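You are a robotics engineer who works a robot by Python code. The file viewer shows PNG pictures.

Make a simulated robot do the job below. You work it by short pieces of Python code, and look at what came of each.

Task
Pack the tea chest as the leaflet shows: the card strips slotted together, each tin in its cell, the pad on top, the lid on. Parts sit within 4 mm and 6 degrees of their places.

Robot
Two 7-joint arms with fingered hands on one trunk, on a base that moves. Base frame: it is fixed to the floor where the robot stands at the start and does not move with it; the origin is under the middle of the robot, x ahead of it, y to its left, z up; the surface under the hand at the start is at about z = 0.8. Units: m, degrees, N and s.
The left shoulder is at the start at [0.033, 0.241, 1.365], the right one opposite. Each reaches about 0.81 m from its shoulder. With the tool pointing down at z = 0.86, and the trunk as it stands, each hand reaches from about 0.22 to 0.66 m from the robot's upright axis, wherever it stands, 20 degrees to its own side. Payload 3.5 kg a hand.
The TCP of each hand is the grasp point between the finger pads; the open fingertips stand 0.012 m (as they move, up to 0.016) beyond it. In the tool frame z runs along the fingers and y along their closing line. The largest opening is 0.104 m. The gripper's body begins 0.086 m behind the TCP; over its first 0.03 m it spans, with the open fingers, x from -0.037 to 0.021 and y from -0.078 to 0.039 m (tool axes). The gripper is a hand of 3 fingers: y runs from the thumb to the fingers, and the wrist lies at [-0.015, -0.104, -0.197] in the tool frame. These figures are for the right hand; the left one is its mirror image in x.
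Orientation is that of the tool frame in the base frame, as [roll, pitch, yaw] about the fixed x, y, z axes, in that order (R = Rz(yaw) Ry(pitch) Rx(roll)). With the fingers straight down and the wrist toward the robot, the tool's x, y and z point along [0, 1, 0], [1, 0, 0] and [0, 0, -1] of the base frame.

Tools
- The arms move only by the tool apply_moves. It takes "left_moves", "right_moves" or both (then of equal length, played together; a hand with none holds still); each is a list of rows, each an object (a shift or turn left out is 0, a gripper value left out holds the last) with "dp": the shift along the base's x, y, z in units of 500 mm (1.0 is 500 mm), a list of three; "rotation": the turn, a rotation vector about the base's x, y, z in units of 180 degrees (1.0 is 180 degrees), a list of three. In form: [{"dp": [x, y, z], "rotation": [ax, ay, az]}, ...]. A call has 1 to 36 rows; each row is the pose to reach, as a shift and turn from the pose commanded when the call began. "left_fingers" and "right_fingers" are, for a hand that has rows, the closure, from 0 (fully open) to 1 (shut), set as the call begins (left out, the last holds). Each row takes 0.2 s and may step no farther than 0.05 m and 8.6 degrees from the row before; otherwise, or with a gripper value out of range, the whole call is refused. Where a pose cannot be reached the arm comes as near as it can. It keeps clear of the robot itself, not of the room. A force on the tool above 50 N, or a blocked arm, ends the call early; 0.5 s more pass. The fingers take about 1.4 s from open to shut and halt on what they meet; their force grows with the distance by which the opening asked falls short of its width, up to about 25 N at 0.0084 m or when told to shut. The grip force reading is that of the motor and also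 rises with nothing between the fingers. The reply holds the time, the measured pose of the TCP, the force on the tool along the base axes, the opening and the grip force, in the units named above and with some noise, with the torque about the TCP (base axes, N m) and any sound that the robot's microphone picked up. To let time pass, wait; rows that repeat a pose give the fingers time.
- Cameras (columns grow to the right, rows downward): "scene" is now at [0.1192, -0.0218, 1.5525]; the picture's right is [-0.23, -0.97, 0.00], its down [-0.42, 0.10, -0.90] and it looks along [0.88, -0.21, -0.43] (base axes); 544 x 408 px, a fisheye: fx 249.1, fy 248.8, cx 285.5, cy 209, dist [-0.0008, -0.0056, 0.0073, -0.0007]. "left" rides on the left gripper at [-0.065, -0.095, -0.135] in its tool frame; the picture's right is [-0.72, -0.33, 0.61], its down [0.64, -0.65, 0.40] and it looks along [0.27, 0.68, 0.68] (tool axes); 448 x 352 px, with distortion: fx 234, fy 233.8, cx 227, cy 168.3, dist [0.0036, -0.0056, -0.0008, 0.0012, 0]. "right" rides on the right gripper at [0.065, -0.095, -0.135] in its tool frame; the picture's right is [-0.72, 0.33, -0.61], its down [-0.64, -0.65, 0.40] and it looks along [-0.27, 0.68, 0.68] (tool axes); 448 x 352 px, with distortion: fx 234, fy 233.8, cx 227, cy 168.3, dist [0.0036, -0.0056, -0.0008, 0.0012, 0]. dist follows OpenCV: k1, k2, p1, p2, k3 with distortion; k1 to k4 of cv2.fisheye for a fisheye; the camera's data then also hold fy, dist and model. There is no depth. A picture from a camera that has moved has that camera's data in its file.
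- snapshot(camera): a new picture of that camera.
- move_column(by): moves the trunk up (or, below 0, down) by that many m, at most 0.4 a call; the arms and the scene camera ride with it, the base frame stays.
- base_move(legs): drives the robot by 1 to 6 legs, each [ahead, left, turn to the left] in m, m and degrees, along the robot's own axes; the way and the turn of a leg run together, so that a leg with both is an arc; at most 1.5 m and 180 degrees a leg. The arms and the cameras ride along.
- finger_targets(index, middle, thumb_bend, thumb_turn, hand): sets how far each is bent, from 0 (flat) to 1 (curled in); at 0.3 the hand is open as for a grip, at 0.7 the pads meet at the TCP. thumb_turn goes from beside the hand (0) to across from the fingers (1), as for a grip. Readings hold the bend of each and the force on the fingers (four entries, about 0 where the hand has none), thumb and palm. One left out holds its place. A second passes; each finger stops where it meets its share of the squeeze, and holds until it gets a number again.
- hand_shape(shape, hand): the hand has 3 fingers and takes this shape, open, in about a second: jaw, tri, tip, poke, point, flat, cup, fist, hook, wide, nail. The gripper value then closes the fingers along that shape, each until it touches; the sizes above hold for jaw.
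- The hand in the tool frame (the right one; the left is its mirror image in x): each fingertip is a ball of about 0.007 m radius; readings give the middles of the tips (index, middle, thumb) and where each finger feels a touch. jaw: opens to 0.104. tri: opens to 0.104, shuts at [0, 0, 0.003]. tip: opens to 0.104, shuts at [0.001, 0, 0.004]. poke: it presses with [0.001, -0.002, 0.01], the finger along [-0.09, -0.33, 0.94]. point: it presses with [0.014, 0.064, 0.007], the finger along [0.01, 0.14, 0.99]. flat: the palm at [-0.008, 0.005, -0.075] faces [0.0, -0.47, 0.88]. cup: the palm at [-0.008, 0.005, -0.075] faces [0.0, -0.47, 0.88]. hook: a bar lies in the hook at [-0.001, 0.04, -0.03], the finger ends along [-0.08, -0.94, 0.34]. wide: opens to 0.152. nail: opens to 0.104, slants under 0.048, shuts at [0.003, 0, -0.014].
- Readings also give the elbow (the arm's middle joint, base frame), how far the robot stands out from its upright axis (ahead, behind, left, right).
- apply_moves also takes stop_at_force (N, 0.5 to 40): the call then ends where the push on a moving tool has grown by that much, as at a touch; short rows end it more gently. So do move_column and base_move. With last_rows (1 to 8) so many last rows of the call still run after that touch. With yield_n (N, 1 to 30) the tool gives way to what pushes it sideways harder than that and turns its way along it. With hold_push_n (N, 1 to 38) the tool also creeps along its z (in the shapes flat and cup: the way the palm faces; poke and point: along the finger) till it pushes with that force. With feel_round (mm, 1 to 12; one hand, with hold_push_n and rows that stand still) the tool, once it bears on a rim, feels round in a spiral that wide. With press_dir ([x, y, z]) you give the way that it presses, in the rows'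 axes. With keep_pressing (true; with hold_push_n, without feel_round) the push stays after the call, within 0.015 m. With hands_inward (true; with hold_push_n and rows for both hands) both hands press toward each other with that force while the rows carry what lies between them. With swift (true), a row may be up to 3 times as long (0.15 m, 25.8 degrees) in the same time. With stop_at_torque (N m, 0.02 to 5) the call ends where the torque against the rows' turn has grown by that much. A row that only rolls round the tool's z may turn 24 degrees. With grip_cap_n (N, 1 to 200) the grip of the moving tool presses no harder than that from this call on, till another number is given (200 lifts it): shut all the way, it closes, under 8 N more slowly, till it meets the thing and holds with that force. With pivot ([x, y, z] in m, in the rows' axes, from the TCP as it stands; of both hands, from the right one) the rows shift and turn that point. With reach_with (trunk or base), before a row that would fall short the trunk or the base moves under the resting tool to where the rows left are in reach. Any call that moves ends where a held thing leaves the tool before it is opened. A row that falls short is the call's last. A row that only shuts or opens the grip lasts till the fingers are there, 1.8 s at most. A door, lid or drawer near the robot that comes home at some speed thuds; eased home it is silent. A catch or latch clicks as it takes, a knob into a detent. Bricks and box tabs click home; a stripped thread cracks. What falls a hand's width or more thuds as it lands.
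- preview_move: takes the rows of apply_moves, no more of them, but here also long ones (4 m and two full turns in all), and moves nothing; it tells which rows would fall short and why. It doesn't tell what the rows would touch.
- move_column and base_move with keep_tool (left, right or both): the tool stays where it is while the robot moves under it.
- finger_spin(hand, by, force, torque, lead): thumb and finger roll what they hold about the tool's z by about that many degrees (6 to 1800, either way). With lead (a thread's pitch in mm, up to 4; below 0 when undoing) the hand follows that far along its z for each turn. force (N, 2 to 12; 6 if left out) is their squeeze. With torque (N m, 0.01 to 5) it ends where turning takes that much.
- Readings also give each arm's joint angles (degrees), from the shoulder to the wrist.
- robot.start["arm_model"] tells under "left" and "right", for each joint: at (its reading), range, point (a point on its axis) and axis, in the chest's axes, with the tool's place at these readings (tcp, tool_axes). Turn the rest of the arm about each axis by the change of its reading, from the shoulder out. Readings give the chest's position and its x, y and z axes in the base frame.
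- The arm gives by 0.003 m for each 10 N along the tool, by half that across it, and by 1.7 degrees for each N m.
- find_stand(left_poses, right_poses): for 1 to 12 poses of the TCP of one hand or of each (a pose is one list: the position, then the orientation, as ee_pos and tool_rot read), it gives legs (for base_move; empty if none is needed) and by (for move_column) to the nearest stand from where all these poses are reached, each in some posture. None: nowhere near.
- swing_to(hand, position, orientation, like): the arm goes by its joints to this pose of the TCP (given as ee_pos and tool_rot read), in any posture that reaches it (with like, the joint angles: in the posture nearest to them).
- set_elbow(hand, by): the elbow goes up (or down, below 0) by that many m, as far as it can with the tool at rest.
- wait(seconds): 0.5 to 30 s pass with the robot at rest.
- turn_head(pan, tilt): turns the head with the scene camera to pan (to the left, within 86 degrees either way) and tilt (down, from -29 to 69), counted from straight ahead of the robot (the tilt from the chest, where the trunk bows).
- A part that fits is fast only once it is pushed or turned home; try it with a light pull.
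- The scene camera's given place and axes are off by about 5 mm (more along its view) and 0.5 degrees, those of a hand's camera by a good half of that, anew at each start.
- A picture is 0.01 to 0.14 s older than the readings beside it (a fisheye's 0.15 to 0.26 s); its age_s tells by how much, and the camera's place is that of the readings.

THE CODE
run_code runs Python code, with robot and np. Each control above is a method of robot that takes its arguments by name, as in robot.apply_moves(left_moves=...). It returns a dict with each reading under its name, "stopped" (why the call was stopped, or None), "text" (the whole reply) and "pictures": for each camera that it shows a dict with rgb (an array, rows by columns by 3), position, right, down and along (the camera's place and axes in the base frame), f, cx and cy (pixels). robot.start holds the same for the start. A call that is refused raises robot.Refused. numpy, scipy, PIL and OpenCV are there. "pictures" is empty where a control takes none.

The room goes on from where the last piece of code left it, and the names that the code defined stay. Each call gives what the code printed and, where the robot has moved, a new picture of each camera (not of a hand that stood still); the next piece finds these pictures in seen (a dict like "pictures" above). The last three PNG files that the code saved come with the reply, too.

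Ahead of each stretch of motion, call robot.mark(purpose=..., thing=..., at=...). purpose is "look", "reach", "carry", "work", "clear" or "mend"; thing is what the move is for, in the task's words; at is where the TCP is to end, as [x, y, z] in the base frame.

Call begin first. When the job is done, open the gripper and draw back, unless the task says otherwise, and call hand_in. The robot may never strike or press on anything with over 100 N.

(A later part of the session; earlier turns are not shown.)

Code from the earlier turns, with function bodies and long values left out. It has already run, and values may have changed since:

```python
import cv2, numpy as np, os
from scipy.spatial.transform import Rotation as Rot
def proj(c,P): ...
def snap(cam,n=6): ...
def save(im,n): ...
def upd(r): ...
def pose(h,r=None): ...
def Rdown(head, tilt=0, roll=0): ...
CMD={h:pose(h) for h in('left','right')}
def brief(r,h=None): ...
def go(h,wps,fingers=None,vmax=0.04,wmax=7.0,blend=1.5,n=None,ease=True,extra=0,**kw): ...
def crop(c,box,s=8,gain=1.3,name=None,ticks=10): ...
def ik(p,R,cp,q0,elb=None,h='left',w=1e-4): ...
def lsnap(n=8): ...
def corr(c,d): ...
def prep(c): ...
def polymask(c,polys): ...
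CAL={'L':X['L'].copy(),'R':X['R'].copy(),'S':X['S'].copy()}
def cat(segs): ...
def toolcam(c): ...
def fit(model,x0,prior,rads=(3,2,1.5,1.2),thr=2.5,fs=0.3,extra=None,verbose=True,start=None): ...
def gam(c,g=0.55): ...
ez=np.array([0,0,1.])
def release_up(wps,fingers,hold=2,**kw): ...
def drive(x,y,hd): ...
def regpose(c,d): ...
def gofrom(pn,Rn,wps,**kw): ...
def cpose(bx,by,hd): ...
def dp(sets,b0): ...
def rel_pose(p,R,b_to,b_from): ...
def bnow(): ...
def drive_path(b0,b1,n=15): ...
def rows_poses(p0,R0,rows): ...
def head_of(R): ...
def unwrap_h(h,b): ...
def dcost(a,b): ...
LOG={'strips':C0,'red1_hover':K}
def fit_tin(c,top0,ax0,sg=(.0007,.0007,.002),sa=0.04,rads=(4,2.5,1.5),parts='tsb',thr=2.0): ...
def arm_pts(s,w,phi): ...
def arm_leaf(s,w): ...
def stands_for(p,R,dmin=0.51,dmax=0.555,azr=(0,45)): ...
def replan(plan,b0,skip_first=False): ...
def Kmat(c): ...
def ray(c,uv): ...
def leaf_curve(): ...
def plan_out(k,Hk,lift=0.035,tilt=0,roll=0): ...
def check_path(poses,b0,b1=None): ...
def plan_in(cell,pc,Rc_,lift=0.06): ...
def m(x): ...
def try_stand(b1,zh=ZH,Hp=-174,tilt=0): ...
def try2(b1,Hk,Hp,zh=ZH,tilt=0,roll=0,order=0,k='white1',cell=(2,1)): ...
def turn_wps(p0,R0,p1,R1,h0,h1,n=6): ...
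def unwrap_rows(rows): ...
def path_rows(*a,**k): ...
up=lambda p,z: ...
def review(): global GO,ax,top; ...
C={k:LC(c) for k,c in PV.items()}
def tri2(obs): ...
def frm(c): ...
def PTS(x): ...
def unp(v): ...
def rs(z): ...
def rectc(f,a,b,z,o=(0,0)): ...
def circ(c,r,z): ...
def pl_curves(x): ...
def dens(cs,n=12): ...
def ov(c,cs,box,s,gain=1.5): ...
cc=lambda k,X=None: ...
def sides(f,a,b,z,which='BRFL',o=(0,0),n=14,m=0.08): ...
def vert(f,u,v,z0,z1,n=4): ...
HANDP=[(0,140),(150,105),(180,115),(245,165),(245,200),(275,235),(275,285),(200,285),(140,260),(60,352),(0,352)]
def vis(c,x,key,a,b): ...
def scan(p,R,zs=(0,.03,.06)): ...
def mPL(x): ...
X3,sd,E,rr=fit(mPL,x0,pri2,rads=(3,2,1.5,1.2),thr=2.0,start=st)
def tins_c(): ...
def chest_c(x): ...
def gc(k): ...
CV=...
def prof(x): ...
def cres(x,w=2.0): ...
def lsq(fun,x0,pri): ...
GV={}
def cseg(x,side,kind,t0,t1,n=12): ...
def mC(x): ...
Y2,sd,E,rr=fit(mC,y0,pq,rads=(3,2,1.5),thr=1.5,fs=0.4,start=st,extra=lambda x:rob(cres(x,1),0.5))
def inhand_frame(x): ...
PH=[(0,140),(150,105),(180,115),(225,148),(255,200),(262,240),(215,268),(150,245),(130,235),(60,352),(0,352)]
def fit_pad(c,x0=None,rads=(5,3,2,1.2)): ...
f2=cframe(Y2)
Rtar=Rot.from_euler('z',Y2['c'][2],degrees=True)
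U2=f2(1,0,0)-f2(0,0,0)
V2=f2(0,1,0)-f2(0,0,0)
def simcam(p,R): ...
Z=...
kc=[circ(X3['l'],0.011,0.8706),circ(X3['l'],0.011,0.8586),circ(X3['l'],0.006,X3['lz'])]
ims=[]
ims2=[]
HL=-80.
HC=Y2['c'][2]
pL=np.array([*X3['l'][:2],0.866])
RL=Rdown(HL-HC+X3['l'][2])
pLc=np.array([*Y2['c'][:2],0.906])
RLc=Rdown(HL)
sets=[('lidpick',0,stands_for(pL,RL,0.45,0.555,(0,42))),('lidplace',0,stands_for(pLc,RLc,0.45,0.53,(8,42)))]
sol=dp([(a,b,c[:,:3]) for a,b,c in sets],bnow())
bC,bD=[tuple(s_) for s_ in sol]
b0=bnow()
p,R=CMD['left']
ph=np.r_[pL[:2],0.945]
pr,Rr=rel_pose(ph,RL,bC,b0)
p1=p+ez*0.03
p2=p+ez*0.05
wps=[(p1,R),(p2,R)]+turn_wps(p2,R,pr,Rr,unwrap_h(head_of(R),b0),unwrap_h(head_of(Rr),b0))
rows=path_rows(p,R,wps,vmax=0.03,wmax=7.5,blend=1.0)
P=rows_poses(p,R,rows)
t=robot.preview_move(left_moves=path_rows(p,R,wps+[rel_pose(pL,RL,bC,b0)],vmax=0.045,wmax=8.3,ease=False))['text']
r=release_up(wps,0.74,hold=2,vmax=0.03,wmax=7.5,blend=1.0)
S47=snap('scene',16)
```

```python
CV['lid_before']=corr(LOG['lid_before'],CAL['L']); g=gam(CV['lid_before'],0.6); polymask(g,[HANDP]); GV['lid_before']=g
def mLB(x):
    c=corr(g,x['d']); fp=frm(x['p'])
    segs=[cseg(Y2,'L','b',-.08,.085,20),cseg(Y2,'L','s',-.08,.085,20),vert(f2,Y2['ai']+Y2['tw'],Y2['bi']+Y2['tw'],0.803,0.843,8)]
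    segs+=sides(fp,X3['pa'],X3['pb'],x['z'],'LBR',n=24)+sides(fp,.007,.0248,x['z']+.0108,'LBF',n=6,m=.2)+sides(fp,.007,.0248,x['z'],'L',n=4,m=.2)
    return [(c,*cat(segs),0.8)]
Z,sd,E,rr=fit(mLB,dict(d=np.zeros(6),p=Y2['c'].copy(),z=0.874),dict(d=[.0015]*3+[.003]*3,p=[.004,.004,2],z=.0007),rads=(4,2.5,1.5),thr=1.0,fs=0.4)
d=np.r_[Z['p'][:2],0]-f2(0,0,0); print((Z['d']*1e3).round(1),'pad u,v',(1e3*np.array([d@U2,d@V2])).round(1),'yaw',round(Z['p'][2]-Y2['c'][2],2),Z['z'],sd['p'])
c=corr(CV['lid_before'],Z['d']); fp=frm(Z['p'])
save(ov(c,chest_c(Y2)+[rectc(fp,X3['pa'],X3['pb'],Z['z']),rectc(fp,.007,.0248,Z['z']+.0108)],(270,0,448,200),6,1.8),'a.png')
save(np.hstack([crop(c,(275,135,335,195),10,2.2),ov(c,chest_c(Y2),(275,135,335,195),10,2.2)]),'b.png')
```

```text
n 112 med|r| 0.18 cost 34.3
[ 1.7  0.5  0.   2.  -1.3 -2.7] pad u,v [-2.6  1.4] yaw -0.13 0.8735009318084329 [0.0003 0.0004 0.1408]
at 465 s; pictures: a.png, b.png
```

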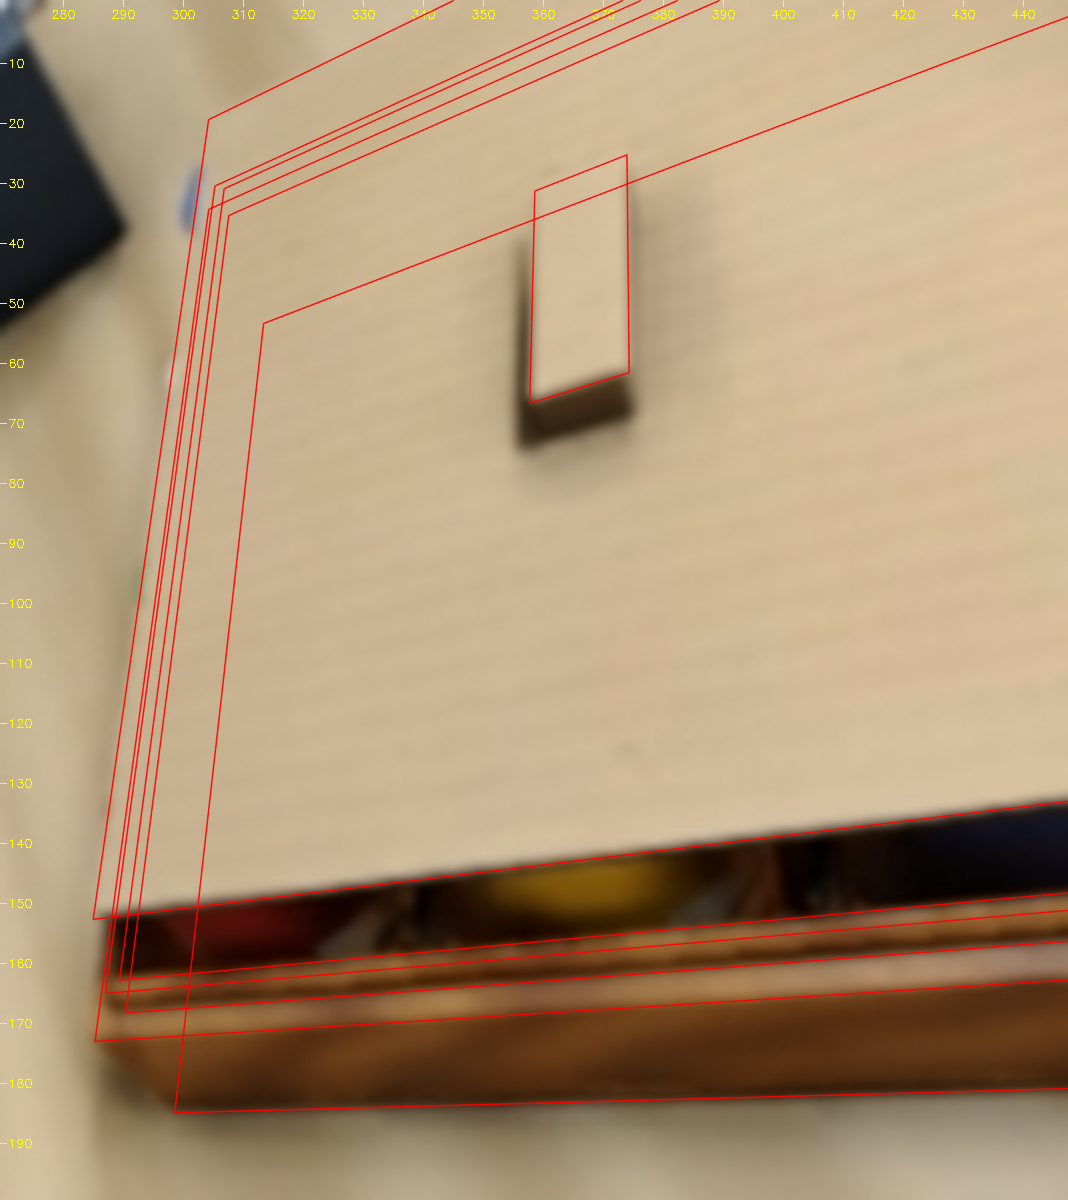

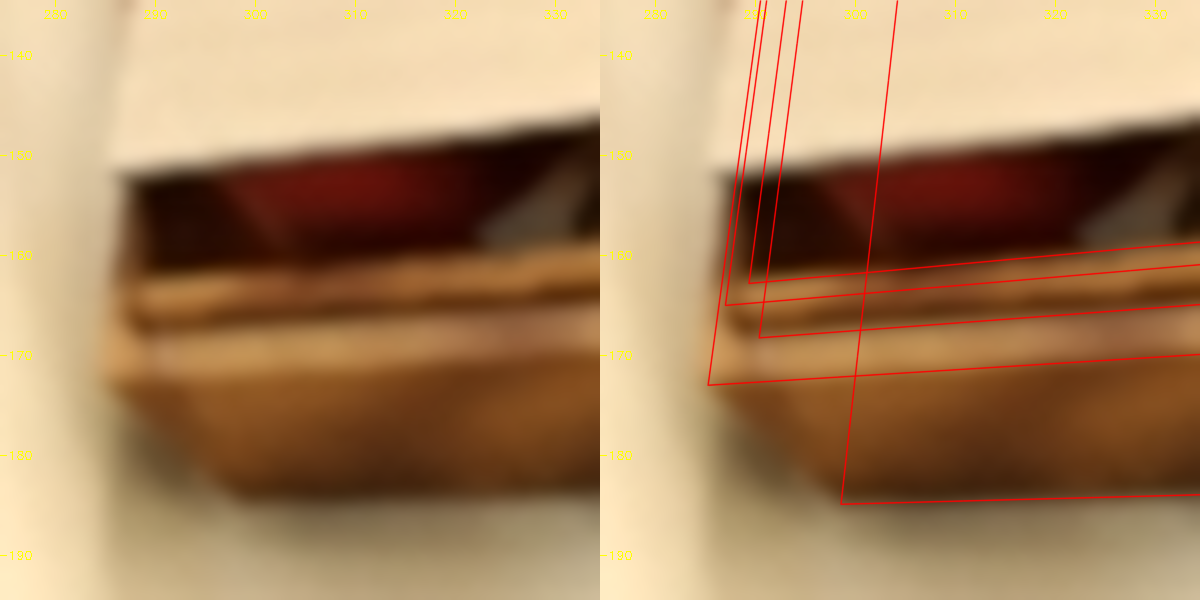

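```python
LOG['lid_before']=prep(lsnap(40)); CV['lid_before']=corr(LOG['lid_before'],CAL['L'])
c=corr(CV['lid_before'],Z['d'])
def ortho(c,z,ur,vr,res=0.0002,gain=2.0,fr=None):
    fr=fr or f2; us=np.arange(ur[1],ur[0],-res); vs=np.arange(vr[1],vr[0],-res); U,V=np.meshgrid(us,vs,indexing='ij')
    P=fr(0,0,z)+U[...,None]*(fr(1,0,0)-fr(0,0,0))+V[...,None]*(fr(0,1,0)-fr(0,0,0))
    q=np.nan_to_num(proj(c,P.reshape(-1,3)),nan=-10).reshape(*U.shape,2).astype(np.float32)
    im=np.clip(cv2.remap(c['flt'].astype(np.float32),q[...,0],q[...,1],cv2.INTER_LANCZOS4)*gain,0,255).astype(np.uint8)
    for u in np.arange(np.ceil(ur[0]*200)/200,ur[1],0.005):
        y=int((ur[1]-u)/res); cv2.line(im,(0,y),(10,y),(0,0,255),1); cv2.line(im,(im.shape[1]-10,y),(im.shape[1],y),(0,0,255),1); cv2.putText(im,'%.0f'%(u*1e3),(12,y+4),0,0.4,(0,0,255),1)
    for v in np.arange(np.ceil(vr[0]*100)/100,vr[1],0.01):
        x=int((vr[1]-v)/res); cv2.line(im,(x,0),(x,10),(0,0,255),1); cv2.putText(im,'%.0f'%(v*1e3),(x-10,22),0,0.4,(0,0,255),1)
    return im
save(np.vstack([ortho(c,0.8735,(0.06,0.095),(-0.125,0.125),gain=1.6),ortho(c,0.871,(0.06,0.095),(-0.125,0.125),gain=1.6)]),'a.png')
save(np.hstack([ortho(c,z,(-0.085,0.10),(0.08,0.135),gain=3) for z in(0.8735,0.851,0.845,0.803)]),'b.png')
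save(crop(c,(280,125,448,195),8,3.5),'c.png')
```

```text
at 465 s; pictures: a.png, b.png, c.png
```

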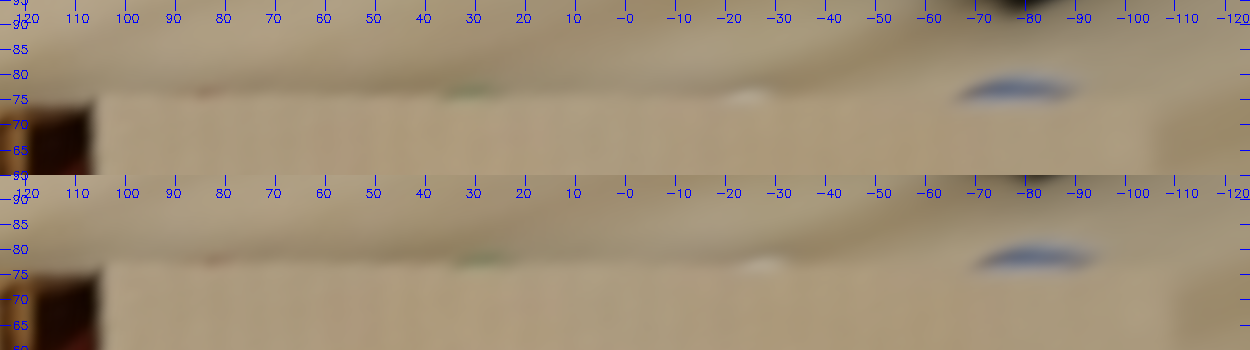

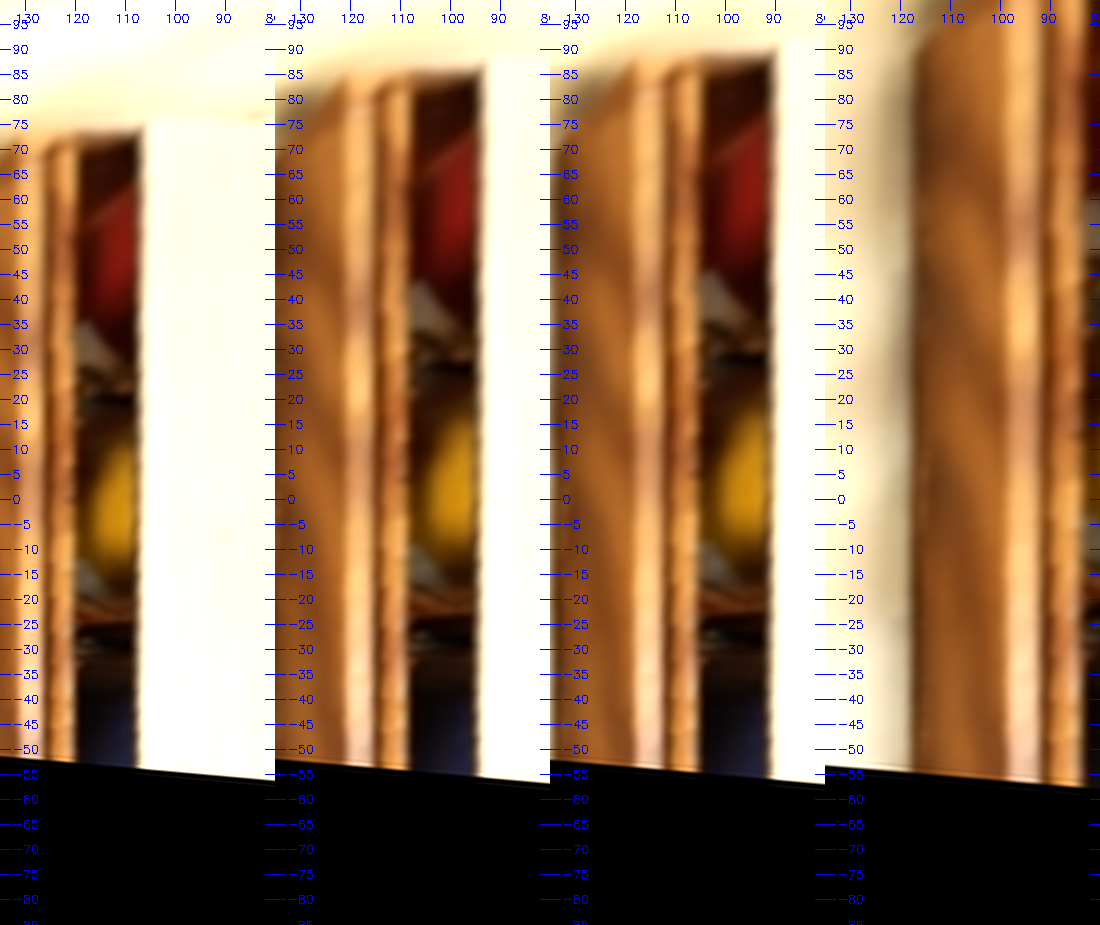

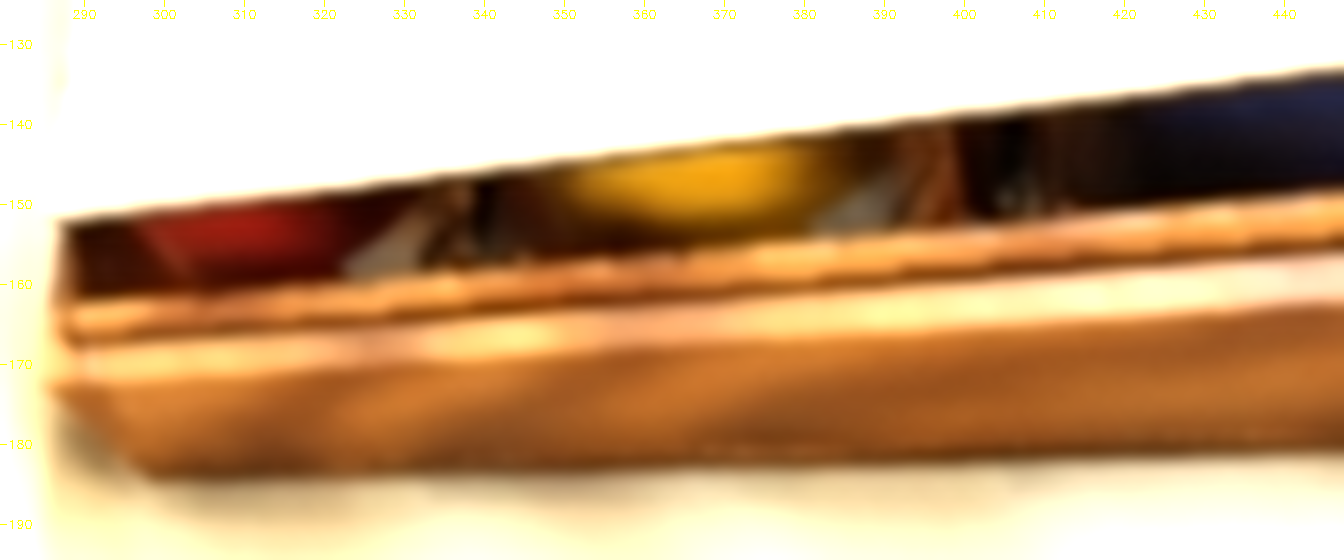

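```python
robot.mark(purpose='reach',thing='lid',at=pL.tolist())
r=drive(*bC); brief(r,'left')
c=LOG['lid_hover']=prep(lsnap(16)); C['lh']=corr(c,CAL['L'])
kc=[circ(X3['l'],0.012,0.871),circ(X3['l'],0.0105,0.858)]
save(ov(C['lh'],pl_curves(X3)[4:7]+kc,(100,40,448,352),4,1.4),'a.png')
```

```text
left p [0.9156, -0.2127, 0.9436] rot [-179.6, 0.1, 34.5] F [0.3, 0.0, 0.6] T [0.01, -0.05, 0.02] w 0.0272 gf 0.0 elb [0.6092, -0.0203, 1.0985] q [61.5, 60.1, -29.6, 56.8, 78.3, -69.7, -30.8]
t 466.6 base [0.1172, -0.2384, -42.3] chest [0.1569, -0.2749, 1.1809] stopped None
at 467 s; pictures: scene, right, left, a.png
```

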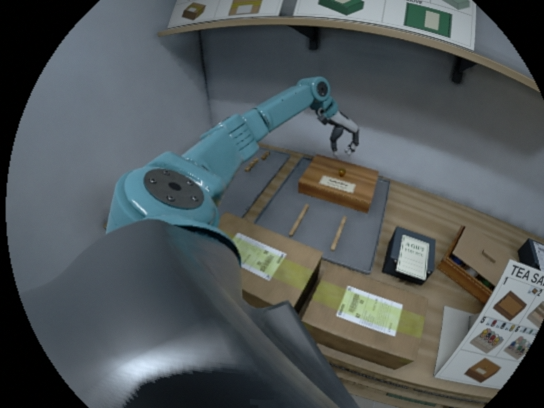

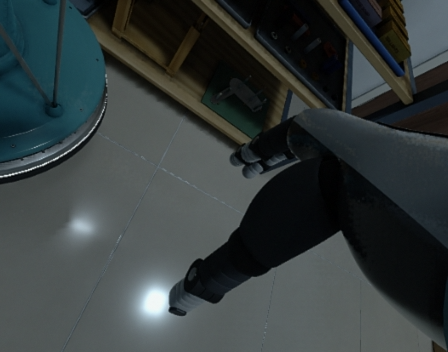

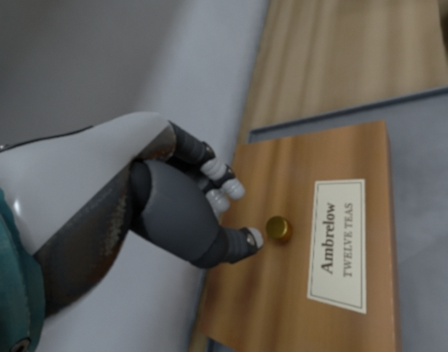

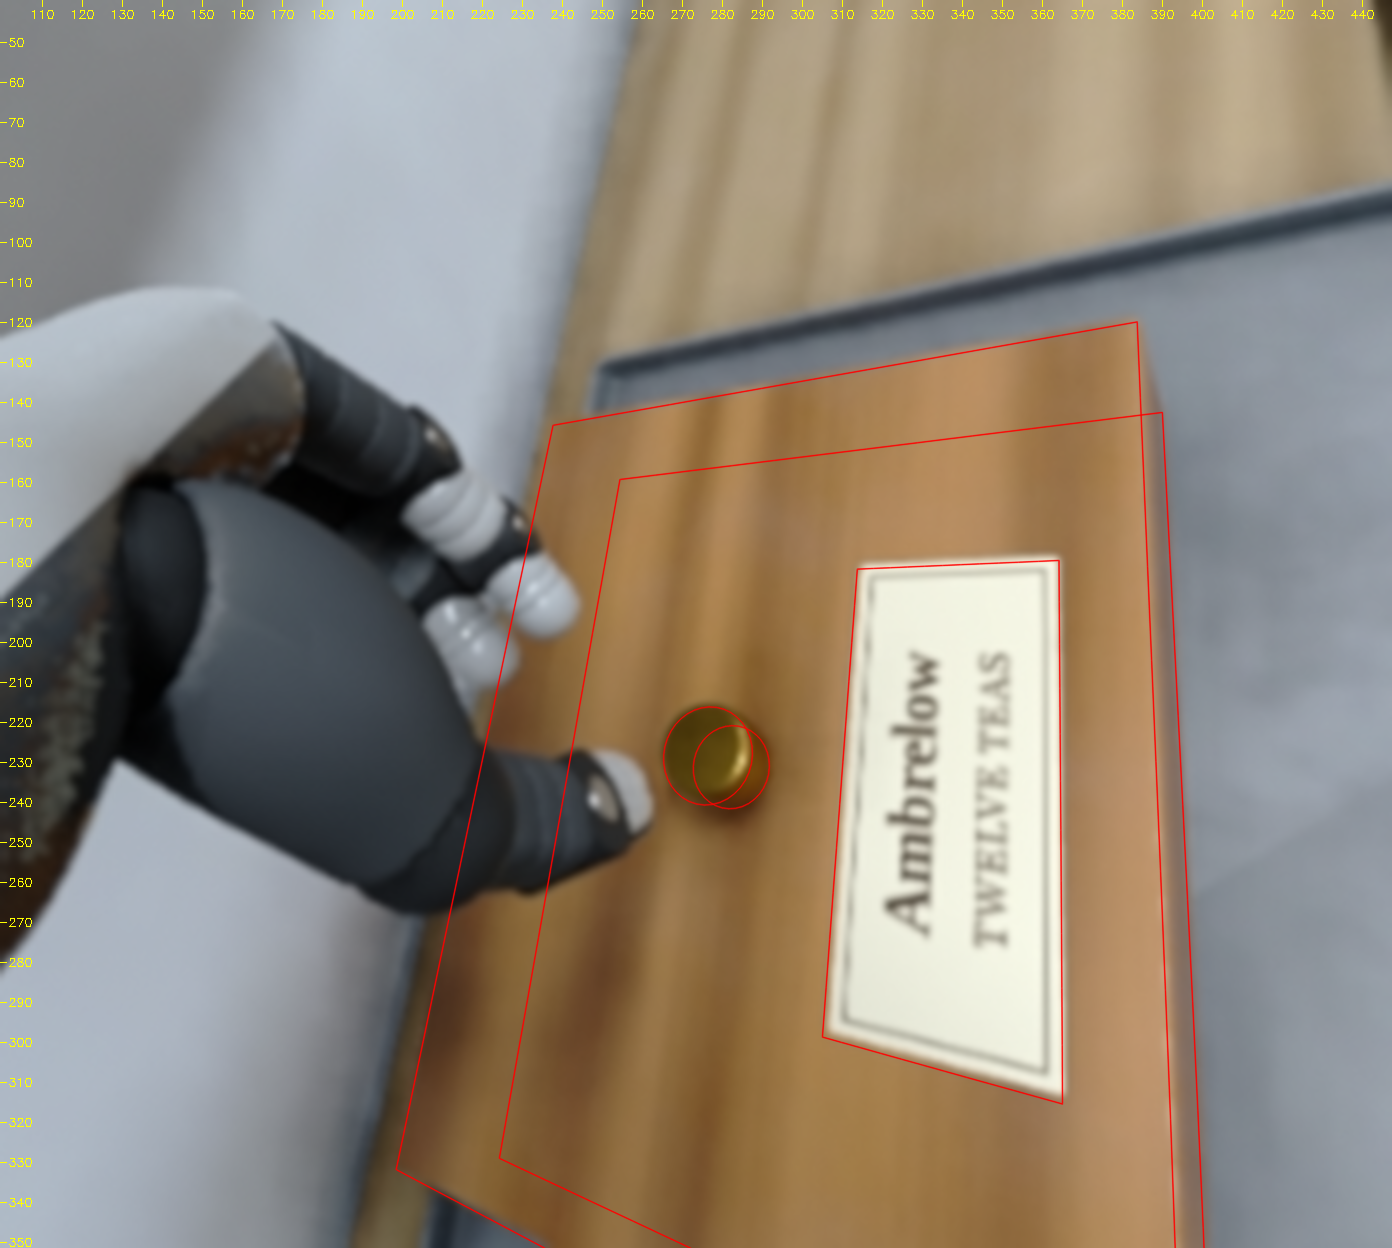

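```python
PH2=[(0,140),(150,105),(180,115),(222,148),(250,190),(268,240),(215,275),(150,245),(130,235),(60,352),(0,352)]
def lid_segs(g,x,zt,zb):
    return sides(g,(x['lu'][0]-x['lu'][1])/2,x['lv'],zt,o=(x['lu'].mean(),0),n=14,m=.1)+sides(g,x['la'],x['lb'],zt,'BRL',n=24)+sides(g,x['la'],x['lb'],zb,'F',n=24)
gl=polymask(gam(C['lh'],0.8),[PH2])
def mLH(x):
    xx={**X3,**x}; return [(corr(gl,x['d']),*cat(lid_segs(frm(X3['l']),xx,X3['lz'],X3['tz'])),1.0)]
Z,sd,E,rr=fit(mLH,dict(d=np.zeros(6),lu=X3['lu'].copy(),lv=X3['lv'],la=X3['la'],lb=X3['lb']),dict(d=[.0015]*3+[.003]*3,lu=.0003,lv=.0003,la=.0003,lb=.0003),rads=(3,2,1.2),thr=1.0)
print({k:np.round(v*1e3,1) for k,v in Z.items()})
LD={**X3,**{k:Z[k] for k in('lu','lv','la','lb')}}
pt_,Rt_=regpose(LOG['lid_hover'],Z['d']); print(pt_.round(4),Rt_.as_euler('xyz',degrees=True).round(2),pose('left')[0])
c=corr(C['lh'],Z['d']); save(np.hstack([crop(c,(258,208,300,250),14,2),ov(c,kc,(258,208,300,250),14,2)]),'a.png')
```

```text
n 111 med|r| 0.093 cost 18.9
{'d': array([-1.6,  1.6,  0.3,  2.5,  4.6,  0.9]), 'lu': array([-26.4, -72.3]), 'lv': np.float64(55.7), 'la': np.float64(89.7), 'lb': np.float64(117.7)}
[ 0.9163 -0.2121  0.9448] [-179.64    0.29   34.13] [ 0.9156 -0.2127  0.9436]
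at 467 s; pictures: a.png
```

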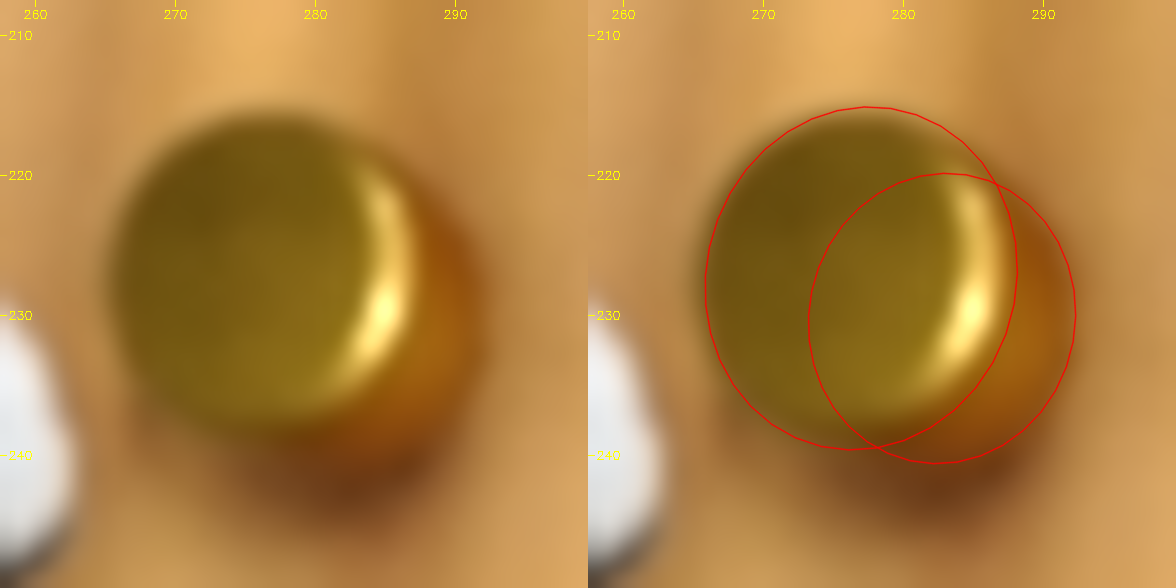

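```python
RL=Rdown(HL-HC+X3['l'][2]); tgt=np.r_[X3['l'][:2],0]-RL.apply([0.002,-0.0008,0]); tgt[2]=0.8672
r=gofrom(pt_,Rt_,[(tgt+ez*0.03,RL),(tgt,RL)],fingers=0.63,vmax=0.02,blend=1.0); brief(r,'left'); print(r['left_fingertips'],r['left_finger forces'])
def lid_fit_hand(c,x0=None,rads=(4,2.5,1.5,1.2),mask=None):
    g=gam(toolcam(c),0.8); polymask(g,[mask or PH2])
    def m(x):
        f,_=lid_frame(x); return [(g,*cat(lid_segs(f,LD,0,-0.0464)),1.0)]
    x0=x0 or dict(t=np.array([0.002,-0.0008,0.0166]),r=np.zeros(3))
    X,sd,E,rr=fit(m,x0,dict(t=[.004,.004,.003],r=[2,2,3]),rads=rads,thr=0.8)
    print('t',(X['t']*1e3).round(1),'r',X['r'].round(2),'sd',(sd['t']*1e3).round(2),sd['r'].round(2)); return X,g,E
RLH0=Rdown(HL).inv()*Rot.from_euler('z',HC,degrees=True)
def lid_frame(x):
    R=Rot.from_rotvec(np.radians(x['r']))*RLH0
    return (lambda u,v,z: x['t']+R.apply([u,v,z])),R
def lid_c(f): return [rectc(f,LD['la'],LD['lb'],0),rectc(f,LD['la'],LD['lb'],-0.0464),rectc(f,(LD['lu'][0]-LD['lu'][1])/2,LD['lv'],0,(LD['lu'].mean(),0))]
c=LOG['lid_low']=prep(lsnap(10)); XL,g,E=lid_fit_hand(c)
save(ov(g,lid_c(lid_frame(XL)[0]),(100,40,448,352),4,1.1),'a.png')
```

```text
left p [0.9178, -0.2197, 0.8654] rot [-179.8, -0.2, 33.8] F [0.0, -0.5, 0.0] T [0.02, 0.02, 0.01] w 0.0379 gf 0.1 elb [0.6075, -0.0371, 1.0689] q [56.0, 54.6, -29.0, 49.3, 78.5, -61.2, -37.9]
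t 468.3 base [0.1172, -0.2383, -42.3] chest [0.1569, -0.2744, 1.181] stopped None
[[-0.0056, 0.0259, 0.004], [0.0114, 0.0259, 0.0042], [-0.0002, -0.0265, 0.0025]] [0.0, 0.1, 0.0, 0.0, 0.1, 0.0]
n 107 med|r| 0.132 cost 21.0
t [ 1.7 -0.2 15.7] r [-0.42 -0.22  0.07] sd [0.04 0.05 0.09] [0.06 0.05 0.04]
at 468 s; pictures: scene, left, a.png
```

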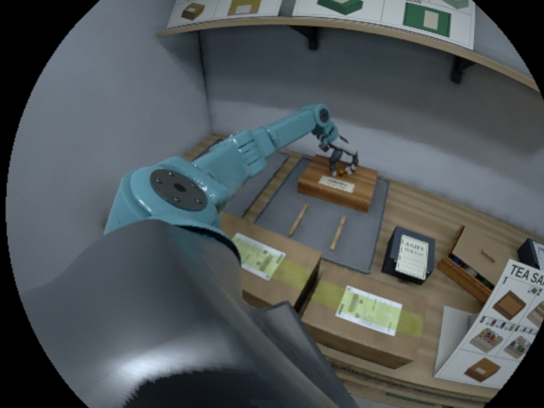

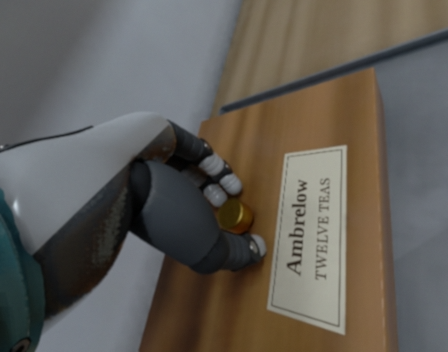

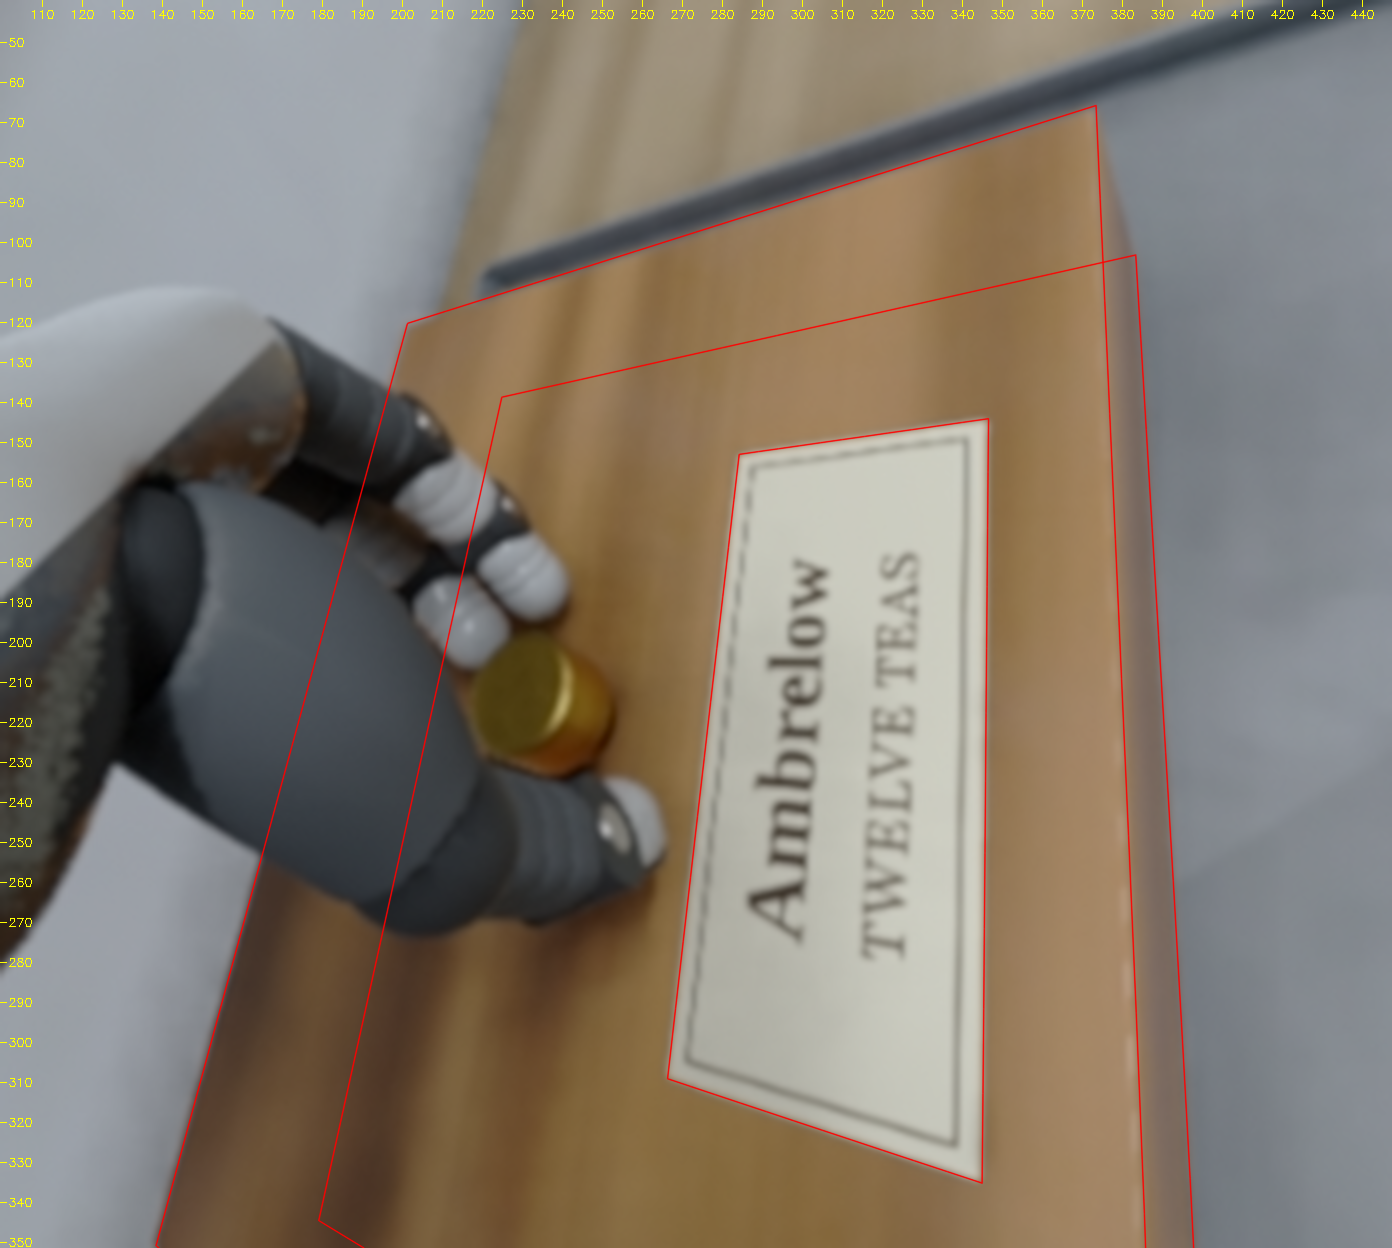

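```python
r=upd(robot.apply_moves(left_moves=[{}],left_fingers=1.0,grip_cap_n=18)); brief(r,'left'); print(r['left_fingertips'],r['left_finger forces'],r['left_touch'])
c=LOG['lid_grip']=prep(lsnap(10)); XL,g,E=lid_fit_hand(c,XL)
save(crop(c,(170,140,300,280),8,1.8),'a.png')
```

```text
left p [0.9177, -0.2195, 0.8656] rot [-179.8, -0.2, 33.8] F [-0.1, 0.5, 0.3] T [-0.02, -0.06, -0.01] w 0.0165 gf 12.7 elb [0.6075, -0.0371, 1.0689] q [56.0, 54.7, -29.0, 49.4, 78.5, -61.2, -37.8]
t 469.9 base [0.1172, -0.2383, -42.3] chest [0.1568, -0.2744, 1.181] stopped None
[[-0.0065, 0.0149, 0.0041], [0.0112, 0.0145, 0.0043], [-0.0012, -0.0157, 0.0028]] [6.7, 6.1, 0.0, 0.0, 12.2, 0.0] [[-0.0047, 0.0113, 0.0042], [0.009, 0.0112, 0.0043], [0.0004, -0.0112, 0.0033]]
n 107 med|r| 0.142 cost 21.7
t [ 1.6  0.3 15.9] r [-0.39 -0.25 -0.01] sd [0.04 0.05 0.09] [0.06 0.05 0.04]
at 470 s; pictures: scene, left, a.png
```

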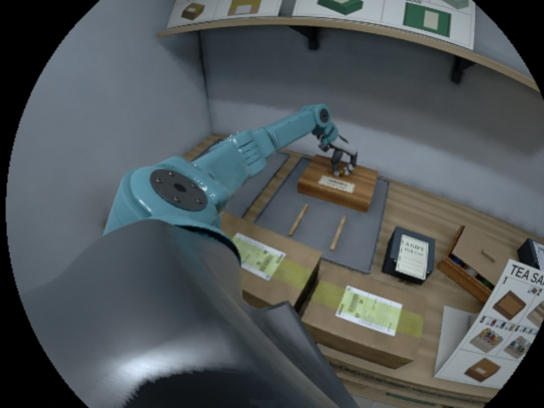

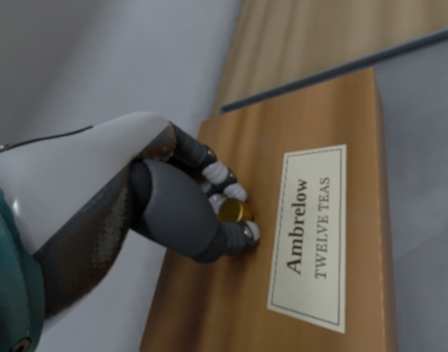

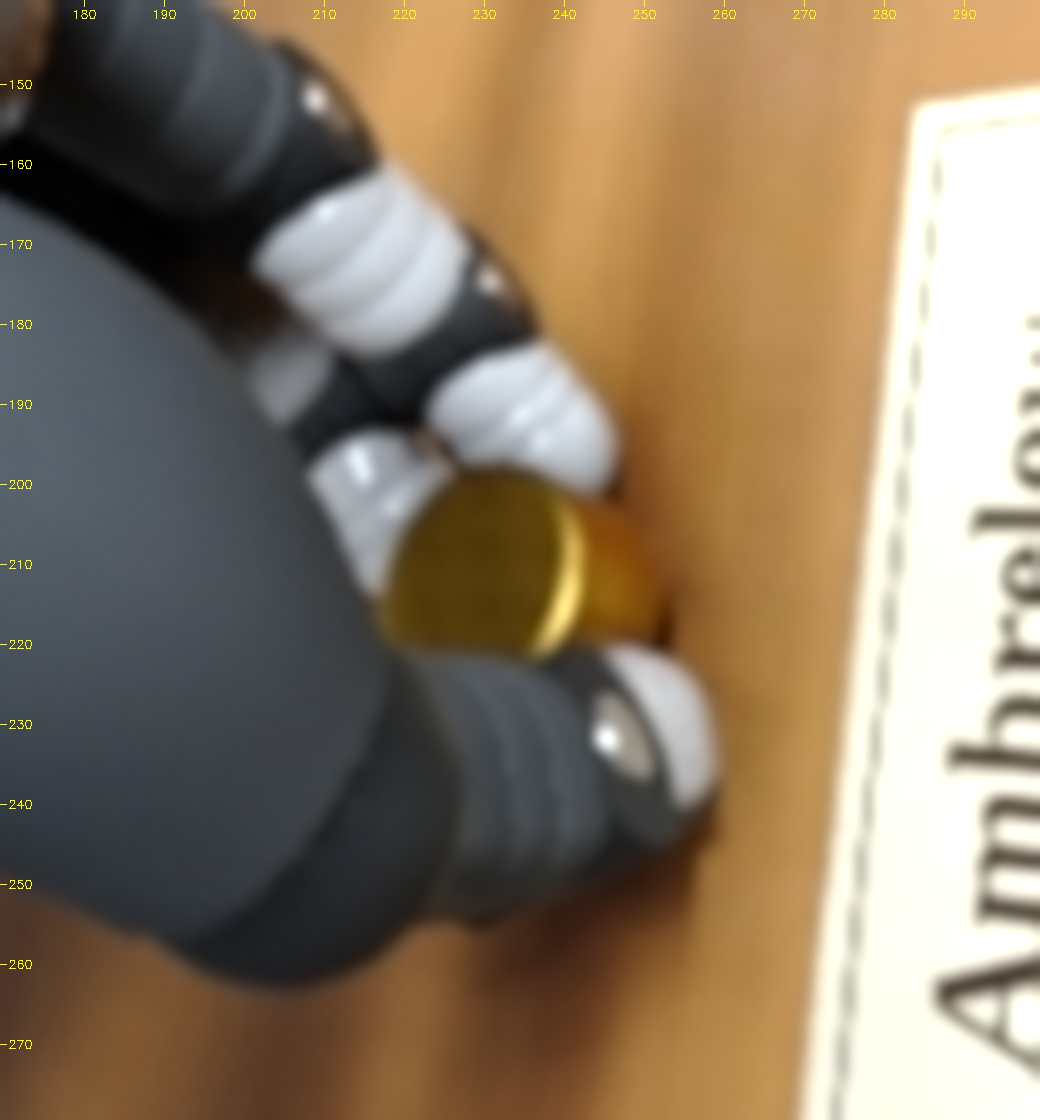

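```python
b0=bnow(); bD=(0.114,-0.27,-60.)
fl,Rl=lid_frame(XL); RLc=Rtar*Rl.inv(); pLc=f2(0,0,0.8914)-RLc.apply(XL['t']); print(pLc.round(4),RLc.as_euler('xyz',degrees=True).round(1))
ph=pLc+0.010*U2; ph[2]=0.975
p,R=CMD['left']; pr,Rr=rel_pose(ph,RLc,bD,b0); print(pr.round(3),head_of(Rr))
wps=[(p+ez*0.015,R),(p+ez*0.06,R),(pr,Rr)]
rows=path_rows(p,R,wps,vmax=0.016,wmax=4,blend=1.5); P=rows_poses(p,R,rows); o=check_path(P,b0,bD); check_path([(pLc,RLc)],bD); print(np.array([a for a,b in P]).round(3))
print(np.array([rel_pose(pr,Rr,b0,b)[0] for b in drive_path(b0,bD,6)]).round(3))
t=robot.preview_move(left_moves=path_rows(p,R,wps+[rel_pose(pLc,RLc,bD,b0)],vmax=0.045,wmax=8.3,ease=False))['text']; print(t[:60])
assert t.startswith('every') and o['cam']>0.05 and o['arm']>0.07
robot.mark(purpose='carry',thing='lid',at=pLc.tolist())
r=go('left',wps,vmax=0.016,wmax=4,blend=1.5); brief(r,'left'); print(r['left_fingertips'],r['left_finger forces'],r['left_touch'])
c=LOG['lid_lift']=prep(lsnap(10)); XL,g,E=lid_fit_hand(c,XL,rads=(6,4,2.5,1.5,1.2))
save(ov(g,lid_c(lid_frame(XL)[0]),(100,0,448,352),4,1.1),'a.png')
```

```text
[ 0.7004 -0.7043  0.9073] [-179.6   -0.3   10. ]
[ 0.818 -0.476  0.975] -62.306523178792474
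base margin to bench 0.032  {'cam': 0.114, 'wrist': 0.209, 'arm': 0.156, 'tcp': 0.214, 'wall': 0.142, 'elbow': 0.485, 'reach': 0.032}
{'cam': 0.1, 'wrist': 0.176, 'arm': 0.141, 'tcp': 0.238, 'wall': 0.32, 'elbow': 0.706, 'reach': 0.064}
[[ 0.919 -0.221  0.872]
 [ 0.919 -0.221  0.884]
 [ 0.919 -0.221  0.9  ]
 [ 0.919 -0.221  0.915]
 [ 0.917 -0.227  0.925]
 [ 0.912 -0.239  0.929]
 [ 0.906 -0.253  0.932]
 [ 0.901 -0.267  0.935]
 [ 0.895 -0.281  0.937]
 [ 0.89  -0.295  0.94 ]
 [ 0.884 -0.309  0.943]
 [ 0.878 -0.323  0.946]
 [ 0.873 -0.337  0.948]
 [ 0.867 -0.351  0.951]
 [ 0.862 -0.365  0.954]
 [ 0.856 -0.379  0.956]
 [ 0.851 -0.393  0.959]
 [ 0.845 -0.407  0.962]
 [ 0.84  -0.42   0.964]
 [ 0.834 -0.434  0.967]
 [ 0.829 -0.448  0.97 ]
 [ 0.823 -0.462  0.972]
 [ 0.819 -0.471  0.974]
 [ 0.818 -0.476  0.975]]
[[ 0.818 -0.476  0.975]
 [ 0.802 -0.525  0.975]
 [ 0.783 -0.573  0.975]
 [ 0.761 -0.62   0.975]
 [ 0.737 -0.665  0.975]
 [ 0.709 -0.709  0.975]]
every row is in reach
left fingertips at the last pose, as n
left p [0.8174, -0.4736, 0.9761] rot [-179.8, -0.1, 27.9] F [-1.0, -0.1, -2.2] T [0.0, 0.02, 0.02] w 0.0155 gf 17.9 elb [0.618, -0.1645, 1.095] q [74.8, 33.7, -41.2, 64.2, 57.8, -73.4, -4.5]
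t 475.2 base [0.1172, -0.2383, -42.3] chest [0.1576, -0.2743, 1.1808] stopped None
[[-0.0061, 0.0144, 0.0027], [0.0112, 0.0145, 0.0043], [-0.0012, -0.0157, 0.0028]] [9.6, 7.7, 0.1, 0.0, 16.3, 0.0] [[-0.0033, 0.0113, 0.0033], [0.0085, 0.0113, 0.0042], [0.0002, -0.0118, 0.0029]]
n 107 med|r| 0.126 cost 19.8
t [ 1.   0.3 16.3] r [ 0.74 -1.69 -0.81] sd [0.04 0.05 0.08] [0.06 0.04 0.04]
at 475 s; pictures: scene, left, a.png
```

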